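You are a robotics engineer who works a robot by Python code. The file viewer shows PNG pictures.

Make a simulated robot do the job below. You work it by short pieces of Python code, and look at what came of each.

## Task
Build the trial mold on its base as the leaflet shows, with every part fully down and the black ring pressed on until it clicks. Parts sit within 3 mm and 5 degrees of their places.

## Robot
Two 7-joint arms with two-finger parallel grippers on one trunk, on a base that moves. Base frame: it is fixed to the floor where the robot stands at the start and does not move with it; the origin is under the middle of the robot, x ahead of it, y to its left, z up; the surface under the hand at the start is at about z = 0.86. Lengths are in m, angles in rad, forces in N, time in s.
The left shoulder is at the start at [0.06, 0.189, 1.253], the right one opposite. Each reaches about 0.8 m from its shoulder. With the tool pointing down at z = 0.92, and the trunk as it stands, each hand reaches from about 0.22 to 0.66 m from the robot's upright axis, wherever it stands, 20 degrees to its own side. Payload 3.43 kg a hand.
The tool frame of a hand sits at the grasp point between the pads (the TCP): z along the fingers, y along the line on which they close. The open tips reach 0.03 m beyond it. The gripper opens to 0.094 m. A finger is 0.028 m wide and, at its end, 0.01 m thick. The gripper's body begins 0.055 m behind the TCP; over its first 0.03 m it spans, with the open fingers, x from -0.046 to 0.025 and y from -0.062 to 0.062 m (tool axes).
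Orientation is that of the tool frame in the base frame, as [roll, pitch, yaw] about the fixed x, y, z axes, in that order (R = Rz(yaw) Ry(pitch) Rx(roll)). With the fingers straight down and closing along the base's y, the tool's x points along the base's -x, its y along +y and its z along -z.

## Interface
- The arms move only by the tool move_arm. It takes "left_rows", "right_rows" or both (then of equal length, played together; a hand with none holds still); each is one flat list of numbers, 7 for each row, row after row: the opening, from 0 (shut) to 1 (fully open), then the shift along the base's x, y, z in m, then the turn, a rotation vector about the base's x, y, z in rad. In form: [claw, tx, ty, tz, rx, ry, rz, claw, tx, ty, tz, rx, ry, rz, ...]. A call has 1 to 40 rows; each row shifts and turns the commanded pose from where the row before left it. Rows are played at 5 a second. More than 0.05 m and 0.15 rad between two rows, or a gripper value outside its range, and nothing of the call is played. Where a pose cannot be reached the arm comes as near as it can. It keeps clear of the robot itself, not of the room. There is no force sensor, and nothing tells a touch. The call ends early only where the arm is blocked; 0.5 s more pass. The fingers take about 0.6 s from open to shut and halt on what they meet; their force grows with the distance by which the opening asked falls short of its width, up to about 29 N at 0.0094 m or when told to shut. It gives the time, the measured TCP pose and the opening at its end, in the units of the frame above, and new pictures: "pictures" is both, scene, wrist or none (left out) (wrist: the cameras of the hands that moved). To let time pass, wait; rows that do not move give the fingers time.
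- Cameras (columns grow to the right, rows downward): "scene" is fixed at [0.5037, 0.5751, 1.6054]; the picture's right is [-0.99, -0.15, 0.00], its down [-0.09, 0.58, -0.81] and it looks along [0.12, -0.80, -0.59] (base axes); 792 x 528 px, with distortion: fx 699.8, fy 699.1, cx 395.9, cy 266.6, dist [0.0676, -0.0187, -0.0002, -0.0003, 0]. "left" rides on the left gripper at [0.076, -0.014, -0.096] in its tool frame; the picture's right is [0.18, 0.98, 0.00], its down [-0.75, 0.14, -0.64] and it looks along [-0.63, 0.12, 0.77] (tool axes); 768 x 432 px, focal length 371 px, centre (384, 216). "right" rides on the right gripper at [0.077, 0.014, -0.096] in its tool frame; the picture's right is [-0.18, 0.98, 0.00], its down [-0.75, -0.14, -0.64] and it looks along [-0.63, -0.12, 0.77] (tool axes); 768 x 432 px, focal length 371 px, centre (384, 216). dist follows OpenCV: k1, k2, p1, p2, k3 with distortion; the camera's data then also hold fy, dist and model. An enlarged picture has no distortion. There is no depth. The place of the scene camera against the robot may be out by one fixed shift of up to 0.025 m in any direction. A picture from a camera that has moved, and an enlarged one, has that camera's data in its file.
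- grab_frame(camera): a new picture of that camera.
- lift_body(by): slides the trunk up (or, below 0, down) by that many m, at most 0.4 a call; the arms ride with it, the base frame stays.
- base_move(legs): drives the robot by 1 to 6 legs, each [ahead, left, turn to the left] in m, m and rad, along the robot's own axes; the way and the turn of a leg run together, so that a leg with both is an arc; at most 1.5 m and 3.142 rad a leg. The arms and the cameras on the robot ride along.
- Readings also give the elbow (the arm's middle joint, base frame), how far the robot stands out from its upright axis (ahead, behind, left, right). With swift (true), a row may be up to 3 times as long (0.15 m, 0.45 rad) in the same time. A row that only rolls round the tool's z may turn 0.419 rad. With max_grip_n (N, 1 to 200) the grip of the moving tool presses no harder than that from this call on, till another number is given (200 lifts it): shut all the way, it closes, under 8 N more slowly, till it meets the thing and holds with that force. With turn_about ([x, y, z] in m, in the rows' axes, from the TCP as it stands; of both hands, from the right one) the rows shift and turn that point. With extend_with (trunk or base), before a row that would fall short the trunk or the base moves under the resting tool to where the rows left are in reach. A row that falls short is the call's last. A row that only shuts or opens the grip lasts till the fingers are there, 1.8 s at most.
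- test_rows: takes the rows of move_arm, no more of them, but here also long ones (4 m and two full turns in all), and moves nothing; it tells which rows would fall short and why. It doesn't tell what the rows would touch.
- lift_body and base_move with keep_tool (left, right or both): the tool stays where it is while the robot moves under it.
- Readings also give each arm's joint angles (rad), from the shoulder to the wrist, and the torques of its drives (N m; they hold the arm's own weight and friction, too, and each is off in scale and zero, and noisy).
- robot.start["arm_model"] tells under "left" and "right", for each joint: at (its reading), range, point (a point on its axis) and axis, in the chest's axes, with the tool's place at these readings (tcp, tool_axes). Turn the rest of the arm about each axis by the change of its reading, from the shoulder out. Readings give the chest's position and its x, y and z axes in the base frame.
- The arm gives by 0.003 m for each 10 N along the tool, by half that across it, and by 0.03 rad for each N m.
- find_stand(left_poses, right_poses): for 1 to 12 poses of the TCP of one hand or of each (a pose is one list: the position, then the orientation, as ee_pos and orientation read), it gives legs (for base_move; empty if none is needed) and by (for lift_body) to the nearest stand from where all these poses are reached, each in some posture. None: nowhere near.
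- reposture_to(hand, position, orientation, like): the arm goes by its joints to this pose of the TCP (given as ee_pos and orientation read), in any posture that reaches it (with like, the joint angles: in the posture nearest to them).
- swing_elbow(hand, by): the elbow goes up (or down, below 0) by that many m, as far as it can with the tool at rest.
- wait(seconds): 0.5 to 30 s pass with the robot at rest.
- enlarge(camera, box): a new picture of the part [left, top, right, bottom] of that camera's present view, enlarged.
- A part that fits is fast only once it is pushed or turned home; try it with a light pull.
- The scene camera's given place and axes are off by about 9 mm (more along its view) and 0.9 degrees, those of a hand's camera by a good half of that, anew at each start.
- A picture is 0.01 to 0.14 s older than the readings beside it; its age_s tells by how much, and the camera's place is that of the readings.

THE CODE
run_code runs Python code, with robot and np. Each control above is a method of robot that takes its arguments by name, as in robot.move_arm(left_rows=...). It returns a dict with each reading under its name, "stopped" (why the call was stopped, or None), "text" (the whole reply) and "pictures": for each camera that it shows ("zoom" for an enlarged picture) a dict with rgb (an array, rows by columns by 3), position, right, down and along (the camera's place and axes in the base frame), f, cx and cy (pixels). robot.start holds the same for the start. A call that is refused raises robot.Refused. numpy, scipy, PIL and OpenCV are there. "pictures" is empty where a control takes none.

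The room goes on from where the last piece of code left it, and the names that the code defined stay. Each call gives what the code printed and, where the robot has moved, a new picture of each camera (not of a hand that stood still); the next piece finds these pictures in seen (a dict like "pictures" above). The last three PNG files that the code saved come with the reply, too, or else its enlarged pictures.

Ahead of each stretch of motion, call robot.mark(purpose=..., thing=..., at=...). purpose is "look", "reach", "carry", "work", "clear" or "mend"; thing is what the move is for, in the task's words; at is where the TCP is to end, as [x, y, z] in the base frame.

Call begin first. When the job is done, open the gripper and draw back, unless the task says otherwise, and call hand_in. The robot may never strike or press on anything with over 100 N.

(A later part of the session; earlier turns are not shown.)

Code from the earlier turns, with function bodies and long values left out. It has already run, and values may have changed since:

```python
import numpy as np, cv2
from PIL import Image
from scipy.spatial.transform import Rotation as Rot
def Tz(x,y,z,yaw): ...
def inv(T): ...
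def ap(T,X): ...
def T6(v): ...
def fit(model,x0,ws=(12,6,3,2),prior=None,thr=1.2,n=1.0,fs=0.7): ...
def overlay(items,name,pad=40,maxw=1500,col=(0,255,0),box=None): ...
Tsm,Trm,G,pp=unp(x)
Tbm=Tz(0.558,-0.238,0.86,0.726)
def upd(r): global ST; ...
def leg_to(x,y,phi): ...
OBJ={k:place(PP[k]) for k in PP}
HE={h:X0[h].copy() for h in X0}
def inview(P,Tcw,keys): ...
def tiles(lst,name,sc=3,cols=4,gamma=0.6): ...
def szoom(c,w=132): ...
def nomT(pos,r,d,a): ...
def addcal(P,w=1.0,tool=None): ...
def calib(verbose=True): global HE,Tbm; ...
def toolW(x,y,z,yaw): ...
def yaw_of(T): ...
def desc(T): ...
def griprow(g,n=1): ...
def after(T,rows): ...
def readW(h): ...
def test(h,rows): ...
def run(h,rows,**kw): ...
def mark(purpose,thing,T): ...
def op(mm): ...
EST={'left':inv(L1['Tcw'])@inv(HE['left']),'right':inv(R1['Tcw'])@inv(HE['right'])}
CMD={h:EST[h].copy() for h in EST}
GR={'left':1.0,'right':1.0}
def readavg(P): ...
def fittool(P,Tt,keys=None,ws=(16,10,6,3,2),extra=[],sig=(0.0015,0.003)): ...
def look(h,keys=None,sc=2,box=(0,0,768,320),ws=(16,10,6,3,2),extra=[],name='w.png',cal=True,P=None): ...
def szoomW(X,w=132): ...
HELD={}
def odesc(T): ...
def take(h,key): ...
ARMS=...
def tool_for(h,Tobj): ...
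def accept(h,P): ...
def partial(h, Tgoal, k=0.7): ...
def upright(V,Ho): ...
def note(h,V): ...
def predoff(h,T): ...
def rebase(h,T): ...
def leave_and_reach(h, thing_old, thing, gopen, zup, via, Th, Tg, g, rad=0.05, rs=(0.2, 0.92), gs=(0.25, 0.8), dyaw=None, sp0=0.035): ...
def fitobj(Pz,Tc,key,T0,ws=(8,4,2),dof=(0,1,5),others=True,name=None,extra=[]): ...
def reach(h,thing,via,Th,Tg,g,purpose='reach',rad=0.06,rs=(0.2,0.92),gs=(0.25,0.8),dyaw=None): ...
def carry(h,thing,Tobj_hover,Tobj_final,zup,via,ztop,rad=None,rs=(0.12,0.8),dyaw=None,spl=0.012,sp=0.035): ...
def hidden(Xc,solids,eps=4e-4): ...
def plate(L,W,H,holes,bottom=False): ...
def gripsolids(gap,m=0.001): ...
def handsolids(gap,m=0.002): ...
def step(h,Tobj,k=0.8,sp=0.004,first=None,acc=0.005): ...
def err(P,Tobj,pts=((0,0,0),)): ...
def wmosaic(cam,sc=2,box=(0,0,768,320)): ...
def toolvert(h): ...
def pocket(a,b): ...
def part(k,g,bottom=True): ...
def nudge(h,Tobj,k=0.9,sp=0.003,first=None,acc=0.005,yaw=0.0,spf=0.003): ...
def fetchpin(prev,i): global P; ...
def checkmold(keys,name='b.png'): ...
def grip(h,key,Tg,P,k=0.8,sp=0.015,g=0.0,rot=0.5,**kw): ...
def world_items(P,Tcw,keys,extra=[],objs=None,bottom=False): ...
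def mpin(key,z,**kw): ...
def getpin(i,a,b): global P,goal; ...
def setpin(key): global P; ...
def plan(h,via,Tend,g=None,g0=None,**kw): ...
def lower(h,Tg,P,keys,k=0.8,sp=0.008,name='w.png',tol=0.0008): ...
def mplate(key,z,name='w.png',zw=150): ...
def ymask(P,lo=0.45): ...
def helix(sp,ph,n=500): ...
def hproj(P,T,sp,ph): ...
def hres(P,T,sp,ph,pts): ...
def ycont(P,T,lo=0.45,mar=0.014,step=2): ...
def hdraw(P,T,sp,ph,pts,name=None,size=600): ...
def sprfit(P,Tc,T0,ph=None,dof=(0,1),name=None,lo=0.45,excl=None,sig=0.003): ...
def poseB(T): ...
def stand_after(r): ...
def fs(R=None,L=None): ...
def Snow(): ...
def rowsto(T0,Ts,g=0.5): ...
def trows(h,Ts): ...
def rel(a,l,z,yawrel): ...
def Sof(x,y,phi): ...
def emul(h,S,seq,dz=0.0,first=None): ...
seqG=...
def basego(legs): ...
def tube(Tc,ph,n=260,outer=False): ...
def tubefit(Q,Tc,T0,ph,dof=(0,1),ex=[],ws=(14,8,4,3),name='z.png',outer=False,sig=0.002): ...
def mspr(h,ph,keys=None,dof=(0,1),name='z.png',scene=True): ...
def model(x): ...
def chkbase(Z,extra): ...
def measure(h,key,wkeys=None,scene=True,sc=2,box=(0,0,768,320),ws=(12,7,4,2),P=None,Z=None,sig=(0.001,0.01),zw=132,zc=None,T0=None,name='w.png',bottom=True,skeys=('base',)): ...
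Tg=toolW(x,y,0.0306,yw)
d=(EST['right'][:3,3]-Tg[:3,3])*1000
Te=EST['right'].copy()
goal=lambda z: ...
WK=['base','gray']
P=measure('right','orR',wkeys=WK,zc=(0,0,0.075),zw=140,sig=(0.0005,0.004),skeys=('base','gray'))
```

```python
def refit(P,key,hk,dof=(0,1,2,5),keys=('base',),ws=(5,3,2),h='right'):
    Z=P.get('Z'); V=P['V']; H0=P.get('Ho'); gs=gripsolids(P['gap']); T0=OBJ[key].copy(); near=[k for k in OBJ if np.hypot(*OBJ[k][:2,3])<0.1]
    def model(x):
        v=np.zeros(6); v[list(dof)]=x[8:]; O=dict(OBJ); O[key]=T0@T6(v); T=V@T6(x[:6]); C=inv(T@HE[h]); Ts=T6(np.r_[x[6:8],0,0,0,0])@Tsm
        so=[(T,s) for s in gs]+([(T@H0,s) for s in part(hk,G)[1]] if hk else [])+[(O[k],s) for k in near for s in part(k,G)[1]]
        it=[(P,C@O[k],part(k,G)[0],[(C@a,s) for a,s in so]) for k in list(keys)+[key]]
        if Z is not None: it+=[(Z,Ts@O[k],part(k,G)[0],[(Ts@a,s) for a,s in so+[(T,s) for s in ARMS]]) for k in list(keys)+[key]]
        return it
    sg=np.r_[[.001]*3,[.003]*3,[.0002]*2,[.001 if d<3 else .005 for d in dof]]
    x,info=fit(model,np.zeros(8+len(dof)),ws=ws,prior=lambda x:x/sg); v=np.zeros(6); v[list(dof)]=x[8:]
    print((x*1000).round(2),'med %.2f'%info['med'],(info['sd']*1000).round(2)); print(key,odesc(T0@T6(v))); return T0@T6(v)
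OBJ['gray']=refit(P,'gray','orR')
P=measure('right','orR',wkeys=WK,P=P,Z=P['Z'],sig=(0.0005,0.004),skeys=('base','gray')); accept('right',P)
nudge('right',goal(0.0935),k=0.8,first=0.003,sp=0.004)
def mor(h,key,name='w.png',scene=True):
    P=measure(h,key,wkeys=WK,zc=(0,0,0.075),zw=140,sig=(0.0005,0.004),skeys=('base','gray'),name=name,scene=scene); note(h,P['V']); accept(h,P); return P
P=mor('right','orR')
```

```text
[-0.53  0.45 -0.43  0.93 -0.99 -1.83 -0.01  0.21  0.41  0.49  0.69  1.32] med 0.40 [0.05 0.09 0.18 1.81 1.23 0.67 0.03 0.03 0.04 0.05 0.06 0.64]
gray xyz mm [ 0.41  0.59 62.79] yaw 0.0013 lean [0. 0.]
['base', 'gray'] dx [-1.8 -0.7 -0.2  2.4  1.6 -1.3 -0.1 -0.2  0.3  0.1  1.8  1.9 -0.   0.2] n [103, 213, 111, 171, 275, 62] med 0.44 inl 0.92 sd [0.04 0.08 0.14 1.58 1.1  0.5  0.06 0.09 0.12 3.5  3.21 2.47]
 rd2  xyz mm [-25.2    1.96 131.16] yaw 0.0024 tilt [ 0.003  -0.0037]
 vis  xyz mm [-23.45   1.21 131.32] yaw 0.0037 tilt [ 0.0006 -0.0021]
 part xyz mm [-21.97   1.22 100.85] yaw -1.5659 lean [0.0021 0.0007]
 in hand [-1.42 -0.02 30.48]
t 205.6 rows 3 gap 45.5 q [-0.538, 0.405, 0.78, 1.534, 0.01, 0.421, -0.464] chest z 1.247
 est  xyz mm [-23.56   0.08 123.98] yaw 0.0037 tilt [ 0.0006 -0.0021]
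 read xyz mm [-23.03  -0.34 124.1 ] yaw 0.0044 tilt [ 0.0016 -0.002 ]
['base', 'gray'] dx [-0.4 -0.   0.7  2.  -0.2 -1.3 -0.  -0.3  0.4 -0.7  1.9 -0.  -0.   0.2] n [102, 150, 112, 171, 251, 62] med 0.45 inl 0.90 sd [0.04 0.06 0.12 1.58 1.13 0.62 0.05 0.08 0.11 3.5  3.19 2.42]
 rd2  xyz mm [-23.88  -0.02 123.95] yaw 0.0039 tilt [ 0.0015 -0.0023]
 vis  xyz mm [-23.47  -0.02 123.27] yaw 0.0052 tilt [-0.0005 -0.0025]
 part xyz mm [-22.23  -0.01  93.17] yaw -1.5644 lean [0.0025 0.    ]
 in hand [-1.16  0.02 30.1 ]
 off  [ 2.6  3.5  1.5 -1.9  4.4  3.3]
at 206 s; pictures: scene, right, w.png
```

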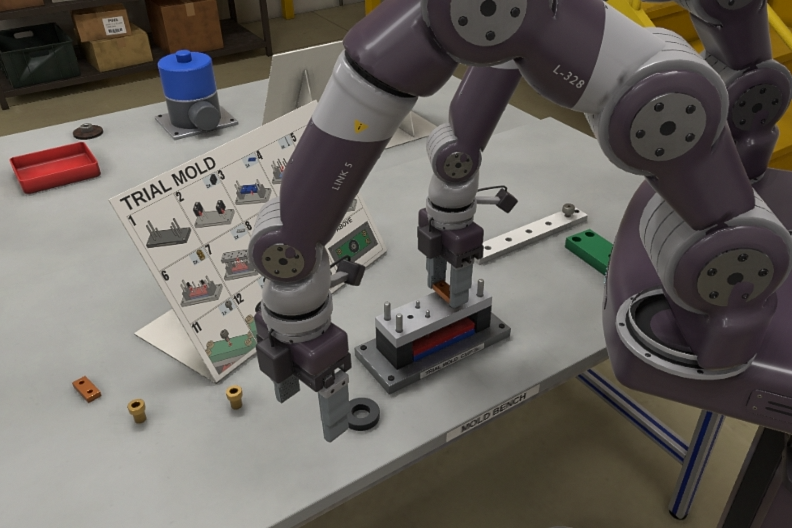

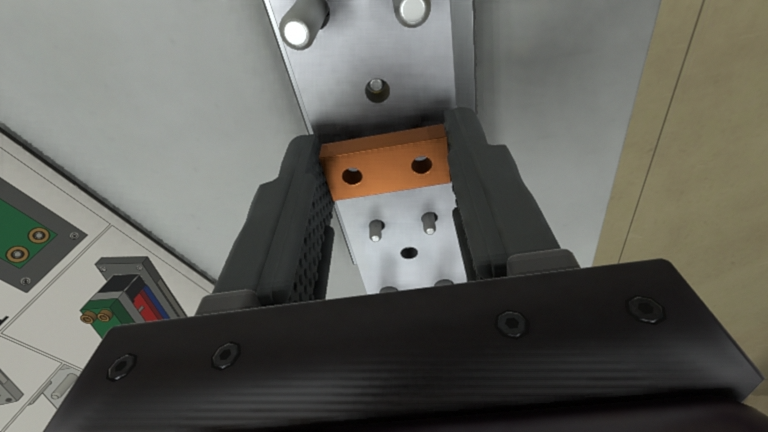

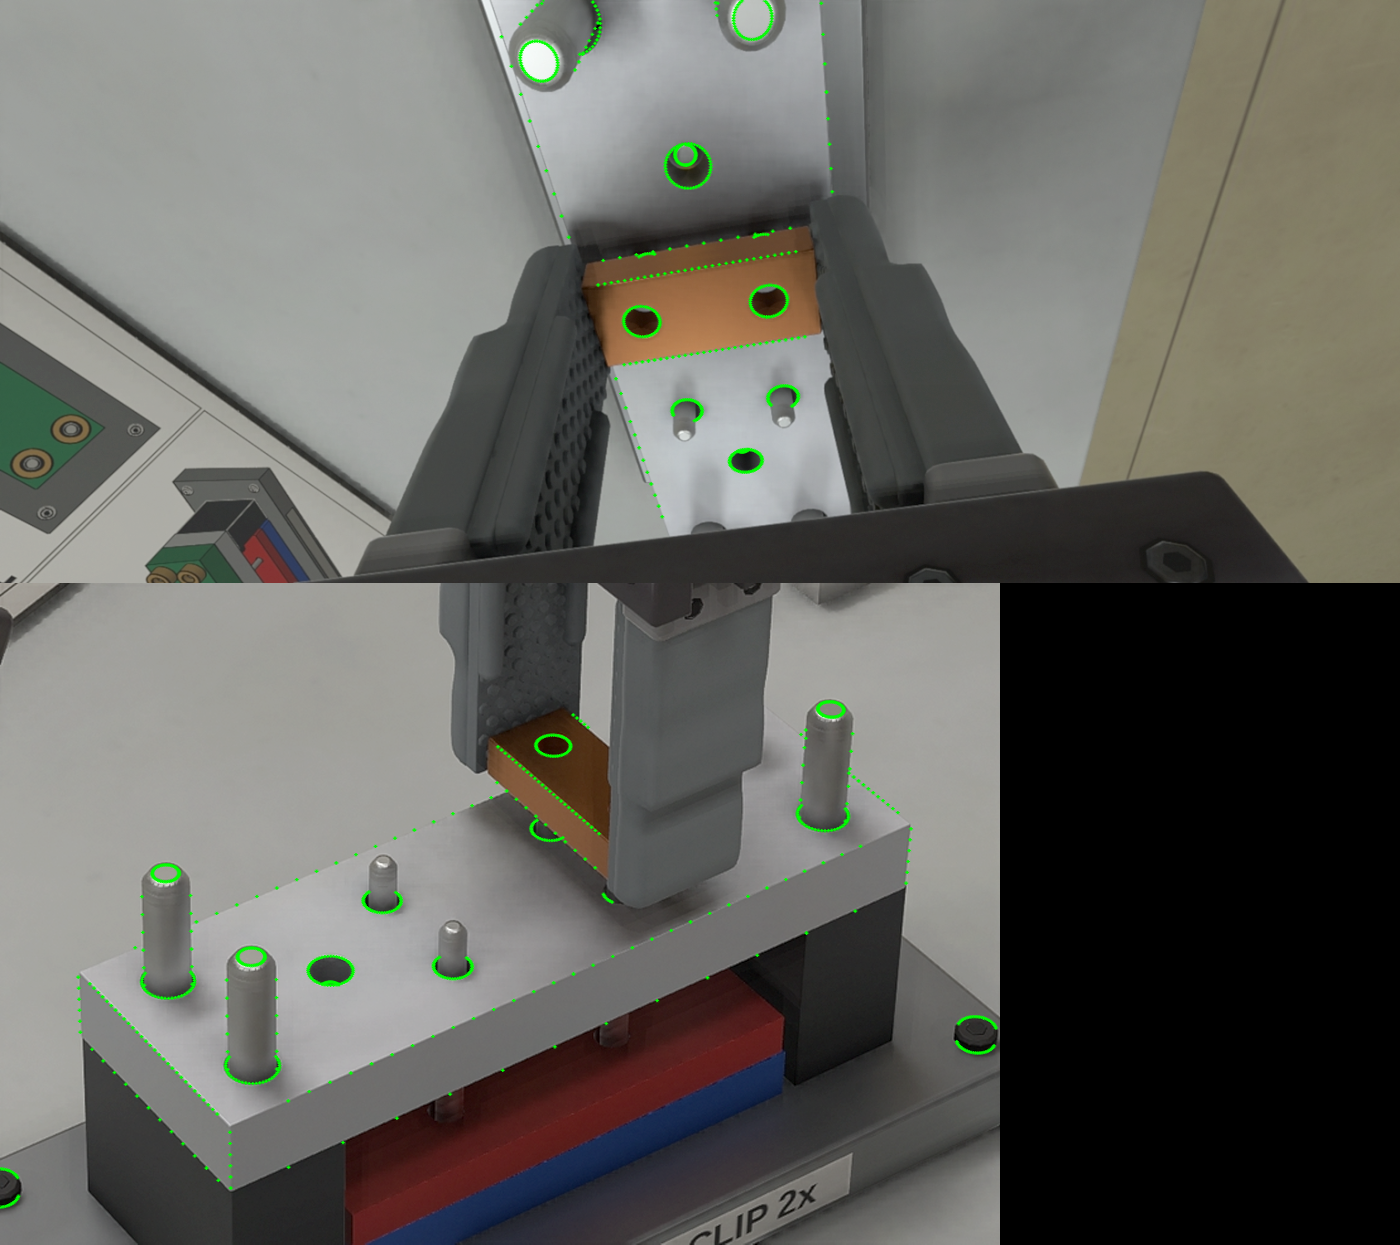

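```python
nudge('right',goal(0.0813),k=0.5,sp=0.004)
P=mor('right','orR'); print(ST['right_joint torques'])
```

```text
t 206.6 rows 4 gap 45.5 q [-0.538, 0.436, 0.789, 1.517, 0.014, 0.398, -0.466] chest z 1.2471
 est  xyz mm [-23.41  -0.11 111.4 ] yaw 0.0052 tilt [-0.0005 -0.0025]
 read xyz mm [-22.32   0.77 112.  ] yaw 0.0044 tilt [ 0.0036 -0.002 ]
['base', 'gray'] dx [-0.3 -0.9  0.6  1.4 -0.2 -1.8 -0.  -0.2  0.3 -2.5  0.8  0.2  0.   0.2] n [108, 142, 112, 171, 224, 59] med 0.45 inl 0.90 sd [0.04 0.04 0.1  1.48 0.98 0.57 0.05 0.08 0.1  3.55 2.98 2.32]
 rd2  xyz mm [-23.56   0.78 111.91] yaw 0.0034 tilt [ 0.0039 -0.002 ]
 vis  xyz mm [-23.26  -0.09 111.3 ] yaw 0.0052 tilt [ 0.0026 -0.0023]
 part xyz mm [-22.24   0.06  81.5 ] yaw -1.5643 lean [ 0.0052 -0.0038]
 in hand [-0.95  0.07 29.81]
 off  [2.7 3.6 1.4 1.2 4.6 3.2]
[-0.02, -17.09, -7.8, -1.9, -0.15, -0.04, -0.04]
at 207 s; pictures: scene, right, w.png
```

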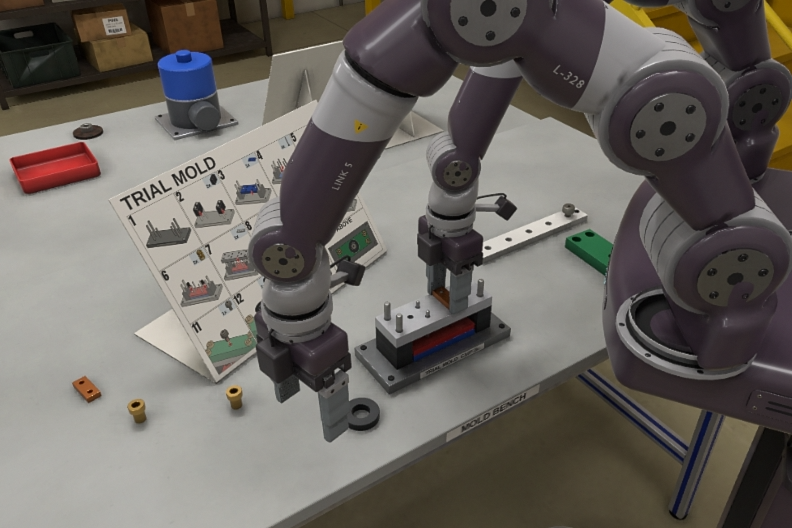

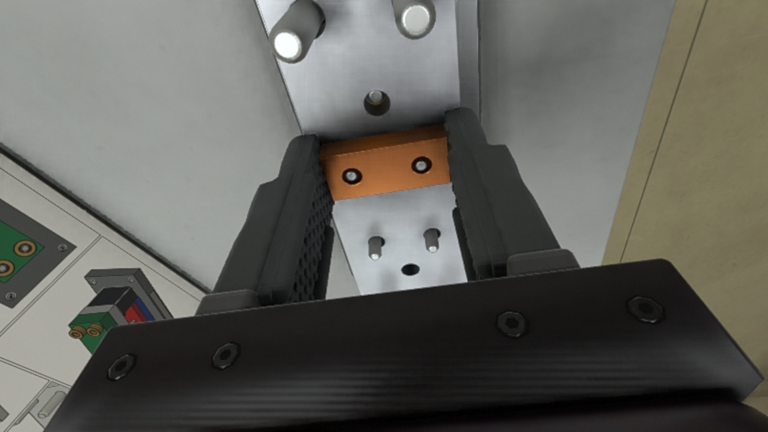

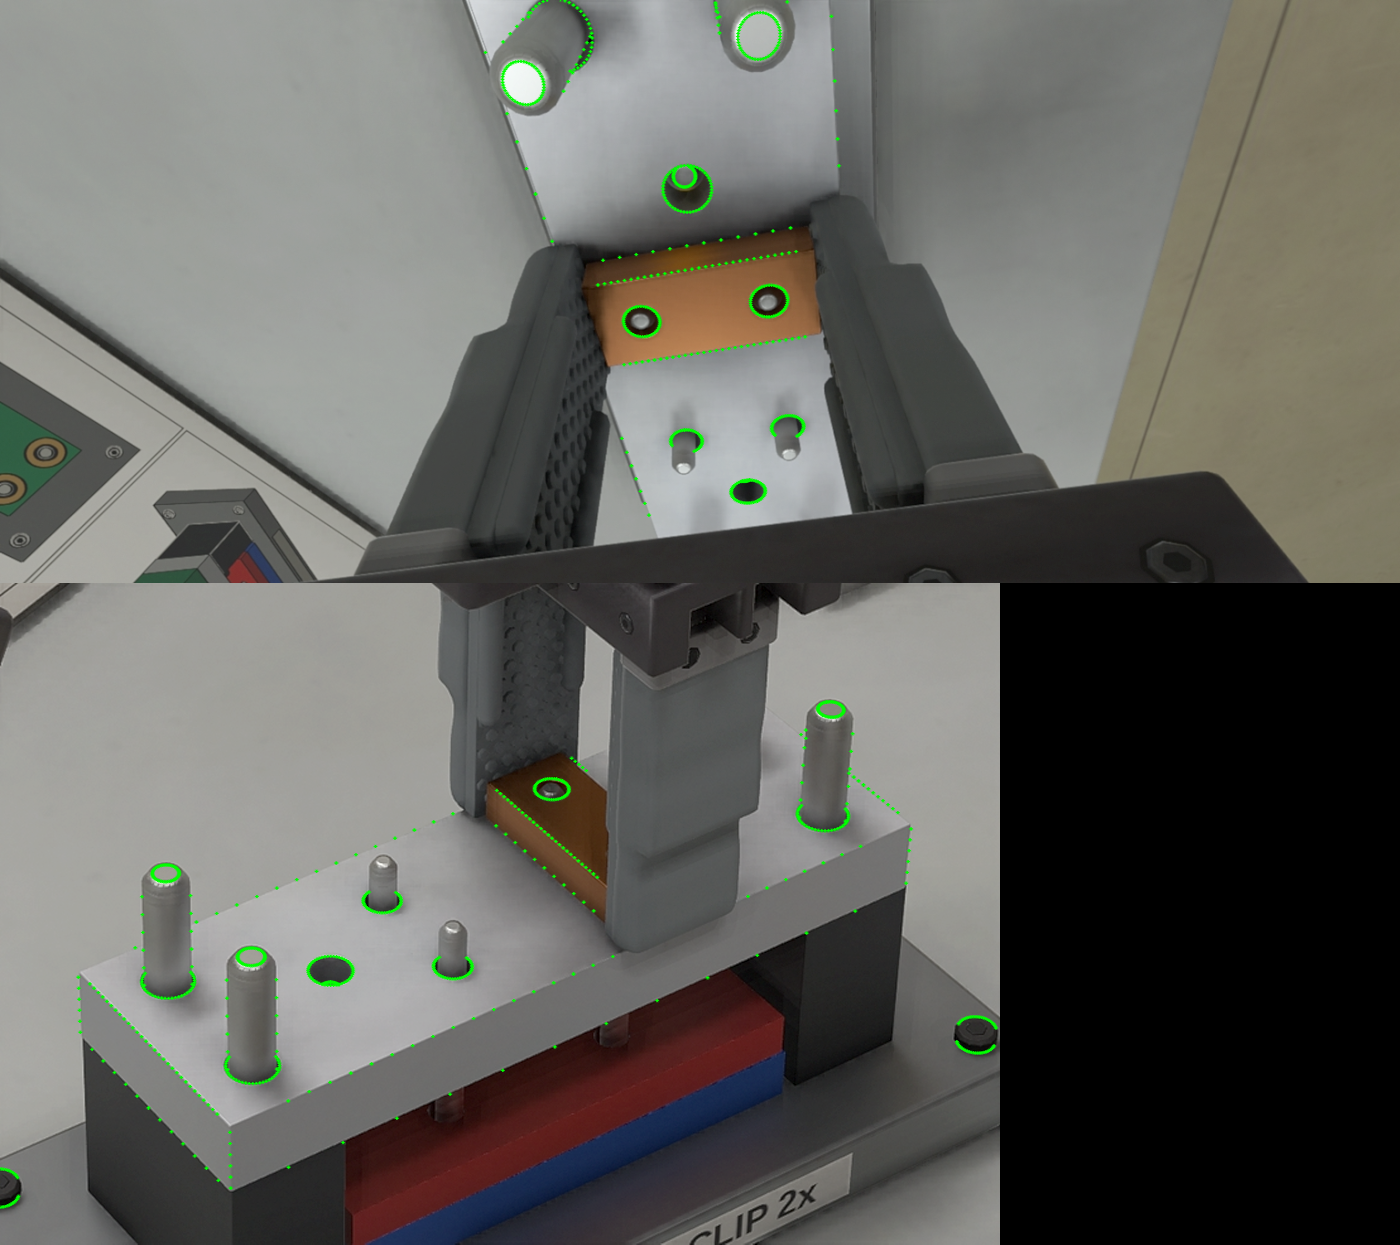

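```python
up=CMD['right'].copy(); up[2,3]+=0.06
def mir(seq,S):
    out=[]
    for x,y,z,yaw in seq:
        p=ap(inv(S),[(x,y,0)])[0]; q=ap(S,[(p[0],-p[1],0)])[0]; out.append((q[0],q[1],z,-np.pi-yaw))
    return out
q=-np.pi/2
sL1=[(0.3,-0.05,0.17,q),(0.475,-0.2,0.08,-1.35),(0.475,-0.2,0.03,-1.35),(0.3,-0.03,0.15,q),(0.022,0,0.165,q),(0.022,0,0.11,q)]
sL2=[(0.3,-0.05,0.17,q),(0.427,-0.104,0.045,q),(0.2,0,0.18,q),(0.074,0.016,0.18,q),(0.074,0.016,0.13,q),(0.074,-0.016,0.18,q)]
sL3=[(0.3,-0.05,0.17,q),(0.169,0.063,0.12,-2.4),(0.169,0.063,0.03,-2.4),(0.169,0.063,0.15,-2.4),(0,0,0.18,-2.4),(0,0,0.13,-2.4)]
sL4=[(0.3,-0.05,0.17,q),(0.169,0.063,0.12,q),(0.169,0.063,0.03,q),(0.169,0.063,0.15,q),(0,0,0.18,q),(0,0,0.13,q)]
sR2=[(-0.25,-0.1,0.17,-0.8),(-0.608,-0.114,0.1,q),(-0.608,-0.114,0.045,q),(-0.2,-0.1,0.18,q),(-0.074,0.016,0.18,q),(-0.074,0.016,0.13,q),(-0.074,-0.016,0.18,q)]
for c,dz in [((-0.025,0.30,0),0),((-0.025,0.30,0),0.05),((-0.025,0.31,0),0),((-0.03,0.29,0),0)]:
    S=Sof(*c); print(c,dz)
    for n,s in (('orL',mir(sL1,S)),('buL',mir(sL2,S)),('ring',mir(sL3,S)),('ring2',mir(sL4,S)),('green',seqG),('buR',sR2)): print('   ',n,emul('right',S,s,dz=dz,first=up)[:140])
```

```text
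(-0.025, 0.3, 0) 0
    orL ok
    buL ok
    ring right hand would fall short: row 6, 7 (row 6: the arm would meet the robot's body; short by 0.172 m and 0.0 rad; another posture of the arm 
    ring2 right hand would fall short: row 3, 4, 5, 6 (row 3: the arm would meet the robot's body; short by 0.045 m and 0.0 rad; another posture of th
    green ok
    buR ok
(-0.025, 0.3, 0) 0.05
    orL ok
    buL ok
    ring right hand would fall short: row 6, 7 (row 6: the arm would meet the robot's body; short by 0.172 m and 0.0 rad; another posture of the arm 
    ring2 right hand would fall short: row 3, 5, 6 (row 3: the arm would meet the robot's body; short by 0.021 m and 0.0 rad; another posture of the a
    green ok
    buR ok
(-0.025, 0.31, 0) 0
    orL ok
    buL ok
    ring ok
    ring2 right hand would fall short: row 3, 4, 5 (row 3: the arm would meet the robot's body; short by 0.03 m and 0.0 rad; another posture of the ar
    green ok
    buR ok
(-0.03, 0.29, 0) 0
    orL ok
    buL ok
    ring right hand would fall short: row 6, 7 (row 6: the arm would meet the robot's body; short by 0.174 m and 0.0 rad; another posture of the arm 
    ring2 right hand would fall short: row 3, 4, 5, 6, 7 (row 3: the arm would meet the robot's body; short by 0.057 m and 0.0 rad; another posture of
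    green ok
    buR ok
at 207 s; pictures: scene
```

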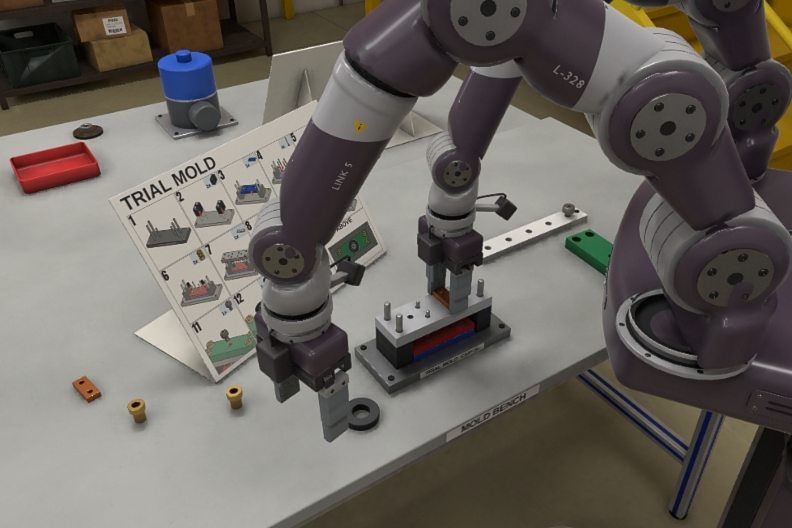

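```python
ZS={}
for k,w in (('sprue',36),('ring',70),('buL1',45),('buL2',45),('buR1',40),('orL',60)):
    ZS[k]=szoomW(OBJ[k][:3,3]+[0,0,0.012],w)
g=lambda Z:(255*(Z['rgb']/255.)**0.7).astype(np.uint8)
Image.fromarray(np.vstack([np.hstack([g(ZS['sprue']),g(ZS['ring'])]),np.hstack([g(ZS['buL1']),g(ZS['orL'])])])).save('z.png')
for k in ('buL1','buL2','buR1'): OBJ[k]=fitobj(ZS[k],Tsm,k,OBJ[k],dof=(0,1),ws=(12,6,3))
OBJ['orL']=fitobj(ZS['orL'],Tsm,'orL',OBJ['orL'],ws=(12,6,3))
fitobj(ZS['sprue'],Tsm,'sprue',OBJ['sprue'],dof=(0,1),ws=(12,6,3),name='b.png');
```

```text
buL1 xyz mm [ 427.01 -103.95    0.  ] yaw 0.0000 lean [0. 0.] n 104 med 1.00 inl 0.81 sd [0.02 0.03]
buL2 xyz mm [306.45 -53.39   0.  ] yaw 0.0000 lean [0. 0.] n 102 med 0.90 inl 0.89 sd [0.02 0.03]
buR1 xyz mm [-215.55 -231.17    0.  ] yaw 0.0000 lean [0. 0.] n 30 med 1.60 inl 0.47 sd [0.1  0.08]
orL xyz mm [ 474.5  -200.56    0.  ] yaw -1.3505 lean [0. 0.] n 173 med 0.60 inl 0.91 sd [0.02 0.02 1.2 ]
sprue xyz mm [-428.18 -148.7     4.  ] yaw 0.0002 lean [0. 0.] n 42 med 1.27 inl 0.52 sd [0.1  0.09]
at 207 s; pictures: z.png, b.png
```

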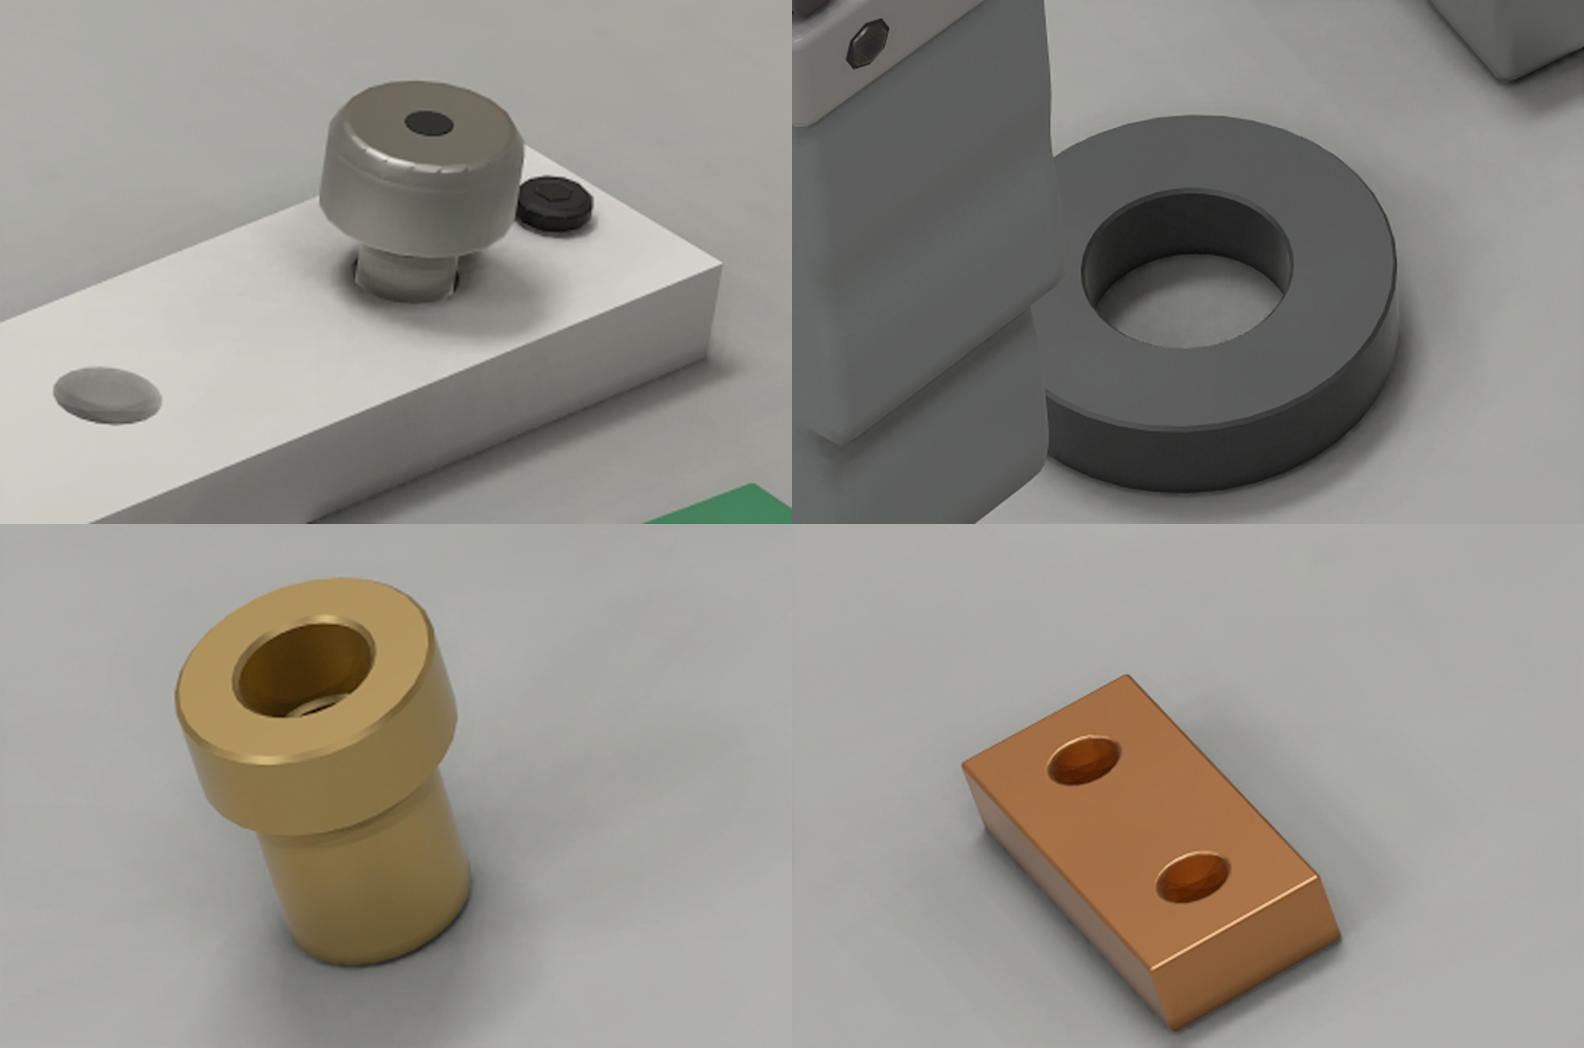

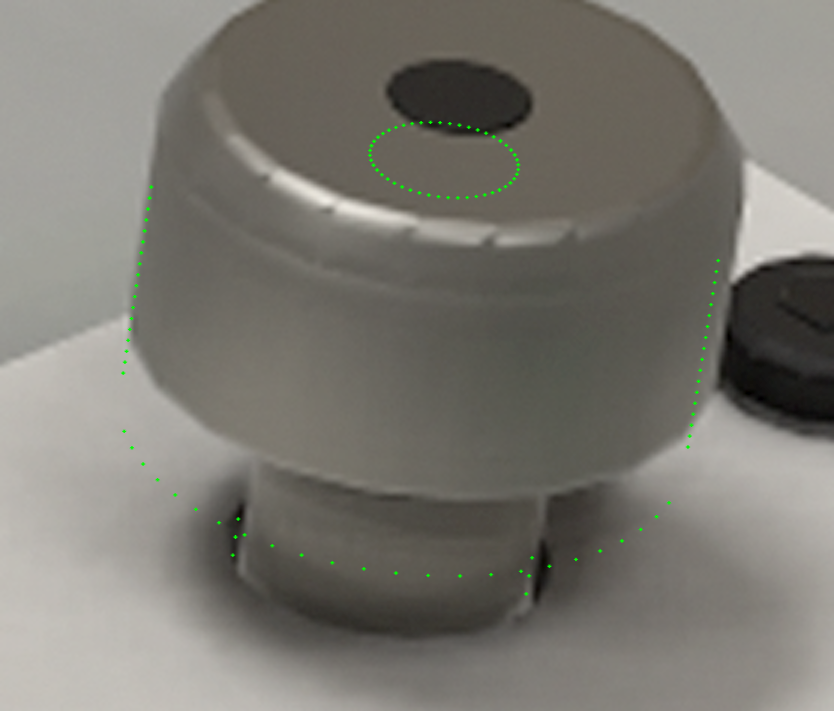

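```python
OBJ['buR1']=Tz(-0.21468,-0.22998,0,0)
_part4=part
G.update(zH=0.032,zh=0.012,zR=0.012,zt=0.010,zi=0.003,zr=0.006,uc=0.0005,ut=0.0105,uti=0.006,ub=0.001,it=0.0255,iti=0.0132,iin=0.0127)
def part(k,g,bottom=True):
    if k=='sprue':
        H=g['zH']; hb=H-g['zh']
        return ([('c',0,0,H,g['zi'],'all'),('c',0,0,H,g['zt'],'all'),('c',0,0,hb,g['zR'],'near'),('y',0,0,g['zR'],hb+0.0005,H-0.0035),('y',0,0,g['zr'],0.003,hb)]+([('c',0,0,0.0015,g['zr'],'near')] if bottom and g.get('zbot') else []),
                [('y',0,0,g['zR']-0.0002,hb+0.0001,H-0.003),('y',0,0,g['zt']-0.0002,hb+0.001,H-0.0001),('y',0,0,g['zr']-0.0002,0.001,hb)])
    if k[:2]=='bu':
        H=g['uH']; hb=H-g['uh']
        return ([('c',0,0,H,g['uti'],'all'),('c',0,0,H,g['ut'],'all'),('c',0,0,hb,g['uR'],'near'),('y',0,0,g['uR'],hb+0.0005,H-0.001),('y',0,0,g['ur'],0.002,hb-0.002),('c',0,0,g['ub'],g['ur'],'near')],
                [('y',0,0,g['uR']-0.0002,hb+0.0001,H-0.0007),('y',0,0,g['ur']-0.0002,0.001,hb)])
    if k=='ring':
        H=g['iH']
        return ([('c',0,0,H,g['iti'],'all'),('c',0,0,H,g['it'],'all'),('c',0,0,0.0005,g['iR'],'near'),('y',0,0,g['iR'],0.001,H-0.001)],[('y',0,0,g['iR']-0.0003,0.0006,H-0.0007)])
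    return _part4(k,g,bottom)
def fitdims(items,names,ws=(10,6,4,3),name='z.png',sig=0.001,psig=0.001):
    n=len(items)
    def model(x):
        g=dict(G); 
        for i,a in enumerate(names): g[a]=G[a]+x[2*n+i]
        it=[]
        for j,(Z,k,ex) in enumerate(items):
            T=Tsm@OBJ[k]@Tz(x[2*j],x[2*j+1],0,0); pr,so=part(k,g); it.append((Z,T,pr,[(T,s) for s in so]+ex))
        return it
    sg=np.r_[[psig]*(2*n),[sig]*len(names)]
    x,info=fit(model,np.zeros(len(sg)),ws=ws,prior=lambda x:x/sg*2)
    print('pos',(x[:2*n]*1000).round(2),{a:round((G[a]+x[2*n+i])*1000,2) for i,a in enumerate(names)},'med %.2f inl %.2f'%(info['med'],info['inl']))
    im=overlay(model(x)[:1],None,maxw=750)
    for i,a in enumerate(names): G[a]=float(G[a]+x[2*n+i])
    for j,(Z,k,ex) in enumerate(items): OBJ[k]=OBJ[k]@Tz(x[2*j],x[2*j+1],0,0)
    return im
OBJ['sprue']=Tz(-0.4298,-0.14987,0.004,0)
a=fitdims([(ZS['sprue'],'sprue',[(Tsm@OBJ['rack'],s) for s in part('rack',G)[1]])],['zH','zh','zR','zt','zi','zr'],psig=0.0001)
b=fitdims([(ZS['buL1'],'buL1',[]),(ZS['buL2'],'buL2',[])],['uh','uR','ut','uti','ur','ub'],ws=(6,4,3))
c=fitdims([(ZS['ring'],'ring',[(Tsm@readW('left'),s) for s in handsolids(0.072)])],['iH','iR','it','iti'],ws=(5,3,2))
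Hh=max(i.shape[0] for i in (a,b,c)); Image.fromarray(np.hstack([np.pad(i,((0,Hh-i.shape[0]),(0,0),(0,0))) for i in (a,b,c)])).save('z.png')
```

```text
pos [-0.04  0.05] {'zH': np.float64(31.88), 'zh': np.float64(12.04), 'zR': np.float64(11.91), 'zt': np.float64(10.26), 'zi': np.float64(2.96), 'zr': np.float64(6.03)} med 0.33 inl 0.92
pos [-0.06 -0.47 -0.1  -0.46] {'uh': np.float64(9.53), 'uR': np.float64(10.93), 'ut': np.float64(10.47), 'uti': np.float64(6.04), 'ur': np.float64(7.9), 'ub': np.float64(-0.1)} med 0.19 inl 0.97
pos [0.15 0.31] {'iH': np.float64(12.11), 'iR': np.float64(25.93), 'it': np.float64(25.48), 'iti': np.float64(13.15)} med 0.19 inl 0.92
at 207 s; pictures: z.png
```

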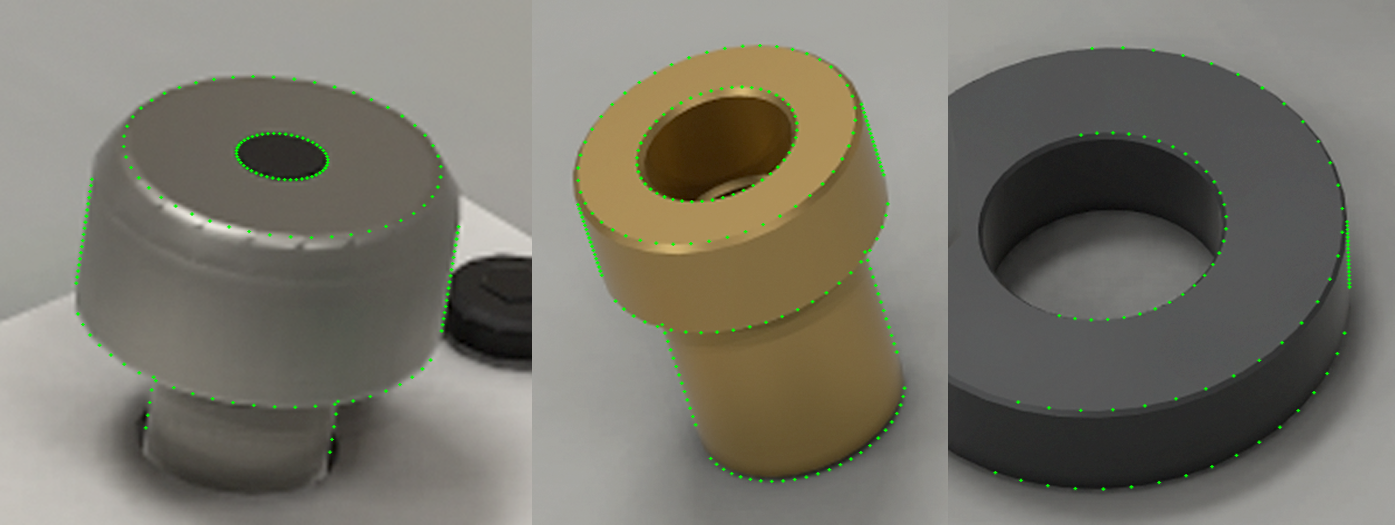

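```python
def applyrows(T,rows):
    B=Tbm@T
    for r in rows: B[:3,3]+=r[1:4]; B[:3,:3]=Rot.from_rotvec(r[4:7]).as_matrix()@B[:3,:3]
    return inv(Tbm)@B
def pad(rows,n,g0,front=0):
    z=lambda g,k:np.tile(np.r_[g,np.zeros(6)],(k,1))
    return np.vstack([z(g0,front),rows,z(rows[-1,0],n-len(rows)-front)])
def test2(L,R): return robot.test_rows(left_rows=[float(v) for v in L.ravel()],right_rows=[float(v) for v in R.ravel()])['text']
def run2(L,R):
    r=robot.move_arm(left_rows=[float(v) for v in L.ravel()],right_rows=[float(v) for v in R.ravel()]); upd(r)
    for h,rows in (('left',L),('right',R)):
        CMD[h]=applyrows(CMD[h],rows); EST[h]=applyrows(EST[h],rows); GR[h]=float(rows[-1,0])
        print(h,'gap %.1f'%(ST[h+'_finger_gap']*1000),ST[h+'_joint angles']); print(' est ',desc(EST[h])); print(' read',desc(readW(h)))
    print('t',ST['time'],'stopped',r['stopped']); assert r['stopped'] is None, r['text']
HELD.pop('right'); OBJ['orR']=Tz(-0.0221,0,0.0808,-np.pi/2)
SB=Sof(-0.025,0.305,0); E=Snow()@inv(SB)
gx,gy=OBJ['green'][:2,3]; gyaw=np.arctan2(OBJ['green'][1,0],OBJ['green'][0,0])
ox,oy=OBJ['orL'][:2,3]; oyaw=np.arctan2(OBJ['orL'][1,0],OBJ['orL'][0,0])
TR=E@toolW(gx,gy,0.11,gyaw); TL=E@toolW(ox,oy+0.01,0.11,oyaw); print(desc(TR),desc(TL)); print(desc(EST['left']),desc(readW('left')))
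e=EST['right'][:3,3]
R=plan('right',[(e[0],e[1],0.17),(-0.2,-0.09,0.17)],TR,g=op(76),g0=op(56),rad=[0.025,0.08],speeds=[0.035,0.045,0.045],rs=(0.2,1.0),gs=(0.3,0.9))
L=plan('left',[],TL,g=op(36),speeds=[0.025],rs=(0,1),gs=(0.1,0.9)); n=max(len(L),len(R)); print(len(L),len(R))
L=pad(L,n,GR['left'],n-len(L)); R=pad(R,n,op(56)); tx=test2(L,R); print(tx); leg=leg_to(-0.025,0.305,0); print(leg)
assert tx.startswith('every row')
mark('clear','orange bar',toolW(e[0],e[1],0.17,0)); run('right',griprow(op(56)))
mark('reach','orange bar',toolW(ox,oy,0.0306,oyaw)); run2(L,R)
Z=checkmold(['orR','pin0','pin1'])
```

```text
xyz mm [-363.37 -140.84  110.  ] yaw -1.0378 tilt [0. 0.] xyz mm [462.61 173.36 110.  ] yaw -0.7669 tilt [0. 0.]
xyz mm [279.8  152.92 187.  ] yaw 0.2223 tilt [0.0018 0.0127] xyz mm [279.84 152.01 187.  ] yaw 0.2224 tilt [0.0018 0.0127]
10 13
every row is in reach
[0.06549405232630497, 0.19456811371376037, -0.5835971515340976]
t 207.2 rows 1 gap 55.7 q [-0.539, 0.436, 0.789, 1.515, 0.01, 0.4, -0.463] chest z 1.2471
 est  xyz mm [-23.26  -0.09 111.3 ] yaw 0.0052 tilt [ 0.0026 -0.0023]
 read xyz mm [-21.9    0.94 112.1 ] yaw 0.0044 tilt [ 0.0016 -0.002 ]
left gap 35.9 [0.618, 1.236, -0.023, 1.091, 0.003, 0.836, -0.4]
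 est  xyz mm [462.61 173.36 110.  ] yaw -0.7669 tilt [-0. -0.]
 read xyz mm [460.33 170.96 109.6 ] yaw -0.7668 tilt [-0.0025 -0.0003]
right gap 75.7 [0.625, 0.232, 0.997, 1.66, 0.023, 0.25, -0.597]
 est  xyz mm [-363.37 -140.84  110.  ] yaw -1.0378 tilt [0. 0.]
 read xyz mm [-364.73 -141.92  110.8 ] yaw -1.0378 tilt [-0.0008 -0.0046]
t 210.9 stopped None
orR xyz mm [-22.14   0.16  80.8 ] yaw -1.5728 lean [0. 0.] n 173 med 0.36 inl 0.99 sd [0.05 0.05 3.3 ]
pin0 xyz mm [ 21.73 -13.16  24.  ] yaw 0.0000 lean [0. 0.] n 39 med 0.42 inl 0.79 sd [0.11 0.12]
pin1 xyz mm [21.99 12.85 24.  ] yaw 0.0000 lean [0. 0.] n 46 med 0.27 inl 0.80 sd [0.1  0.11]
at 211 s; pictures: scene, right, left, b.png
```

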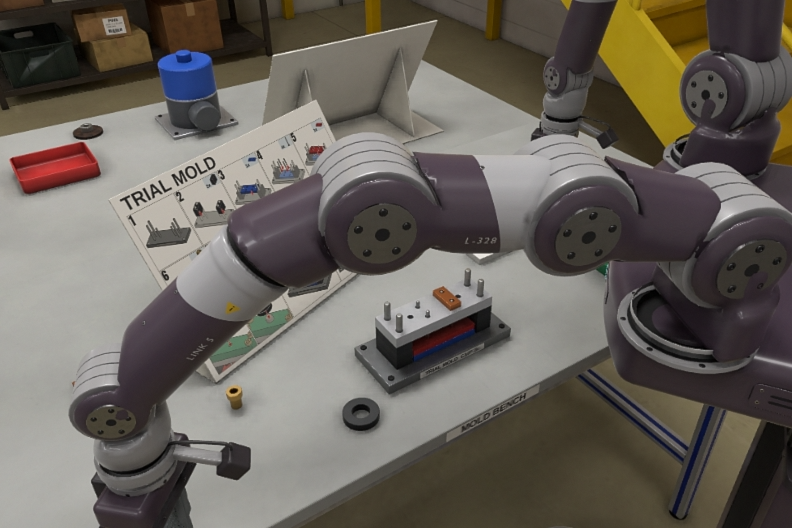

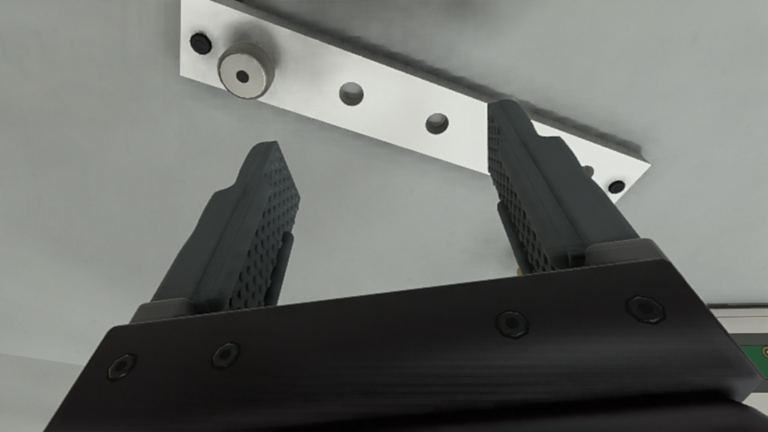

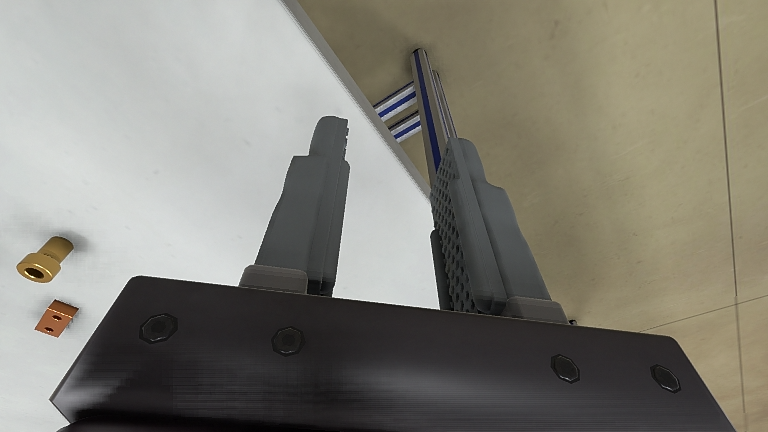

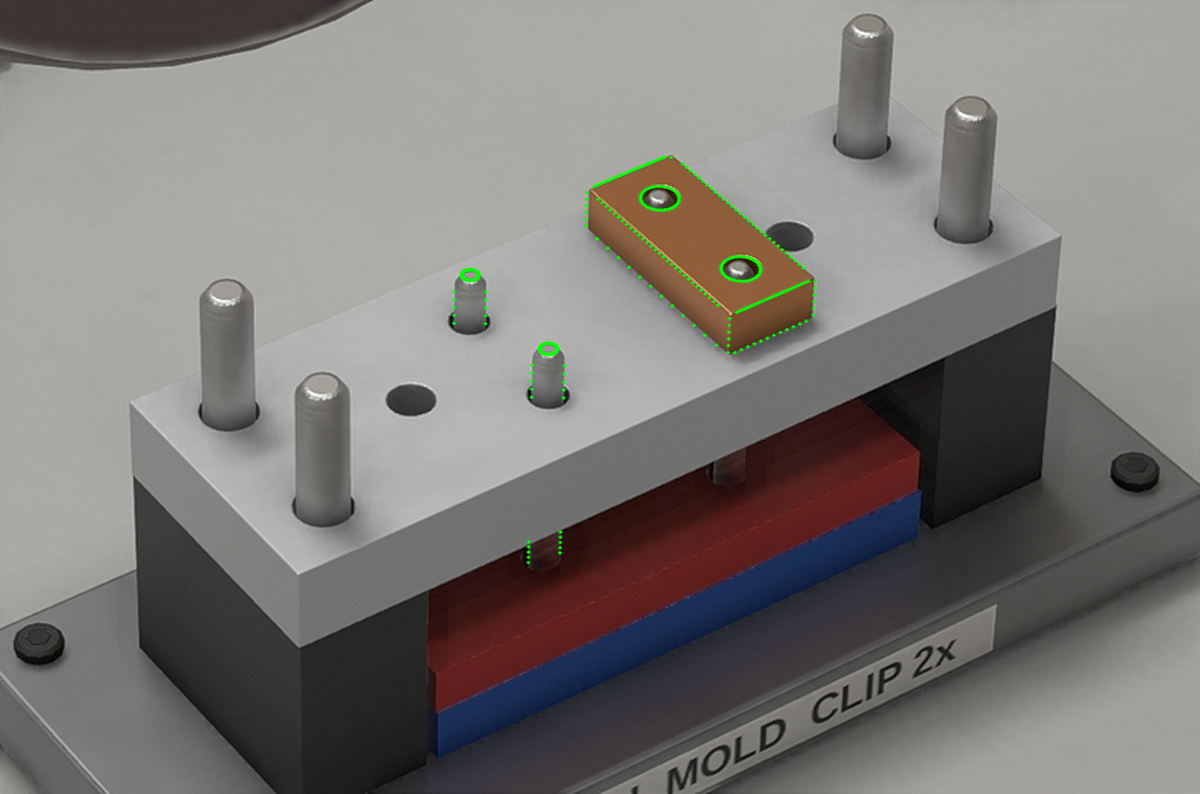

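```python
basego([leg])
print(desc(EST['left']),desc(readW('left'))); print(desc(EST['right']),desc(readW('right')))
PR=look('right',keys=['green','rack','sprue'],cal=False,name='b.png')
P=look('left',keys=['orL','buL1','buL2'],cal=False)
```

```text
None 
stand [-0.0255  0.3056] -0.12
left reading vs. chest shift [-0.0001  0.0008  0.0002]
right reading vs. chest shift [-0.0001  0.0016 -0.0001]
xyz mm [ 475.07 -191.6   110.  ] yaw -1.3524 tilt [-0.  0.] xyz mm [ 471.75 -191.54  109.8 ] yaw -1.3518 tilt [-0.0018 -0.001 ]
xyz mm [-386.96    3.    110.  ] yaw -1.6233 tilt [0. 0.] xyz mm [-388.78    4.47  110.7 ] yaw -1.6218 tilt [-0.0022 -0.0035]
['green', 'rack', 'sprue'] dx [ 0.3 -0.5  0.1  0.5  1.  -0.1] n 214 med 0.35 inl 1.00 sd [0.1  0.1  0.2  0.94 1.19 0.5 ]
 rd2  xyz mm [-387.96    4.26  111.28] yaw -1.6232 tilt [-0.0033 -0.0046]
 vis  xyz mm [-388.44    4.62  111.16] yaw -1.6231 tilt [-0.0023 -0.0041]
['orL'] dx [ 0.6 -0.4 -2.4 -0.1 -0.4  0.5] n 157 med 0.52 inl 0.97 sd [0.21 0.21 0.38 1.94 1.93 1.68]
 rd2  xyz mm [ 472.56 -190.73  110.19] yaw -1.3518 tilt [-0.0026 -0.0005]
 vis  xyz mm [ 472.05 -190.21  112.56] yaw -1.3523 tilt [-0.003  -0.0007]
at 213 s; pictures: scene, right, left, b.png, w.png
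```

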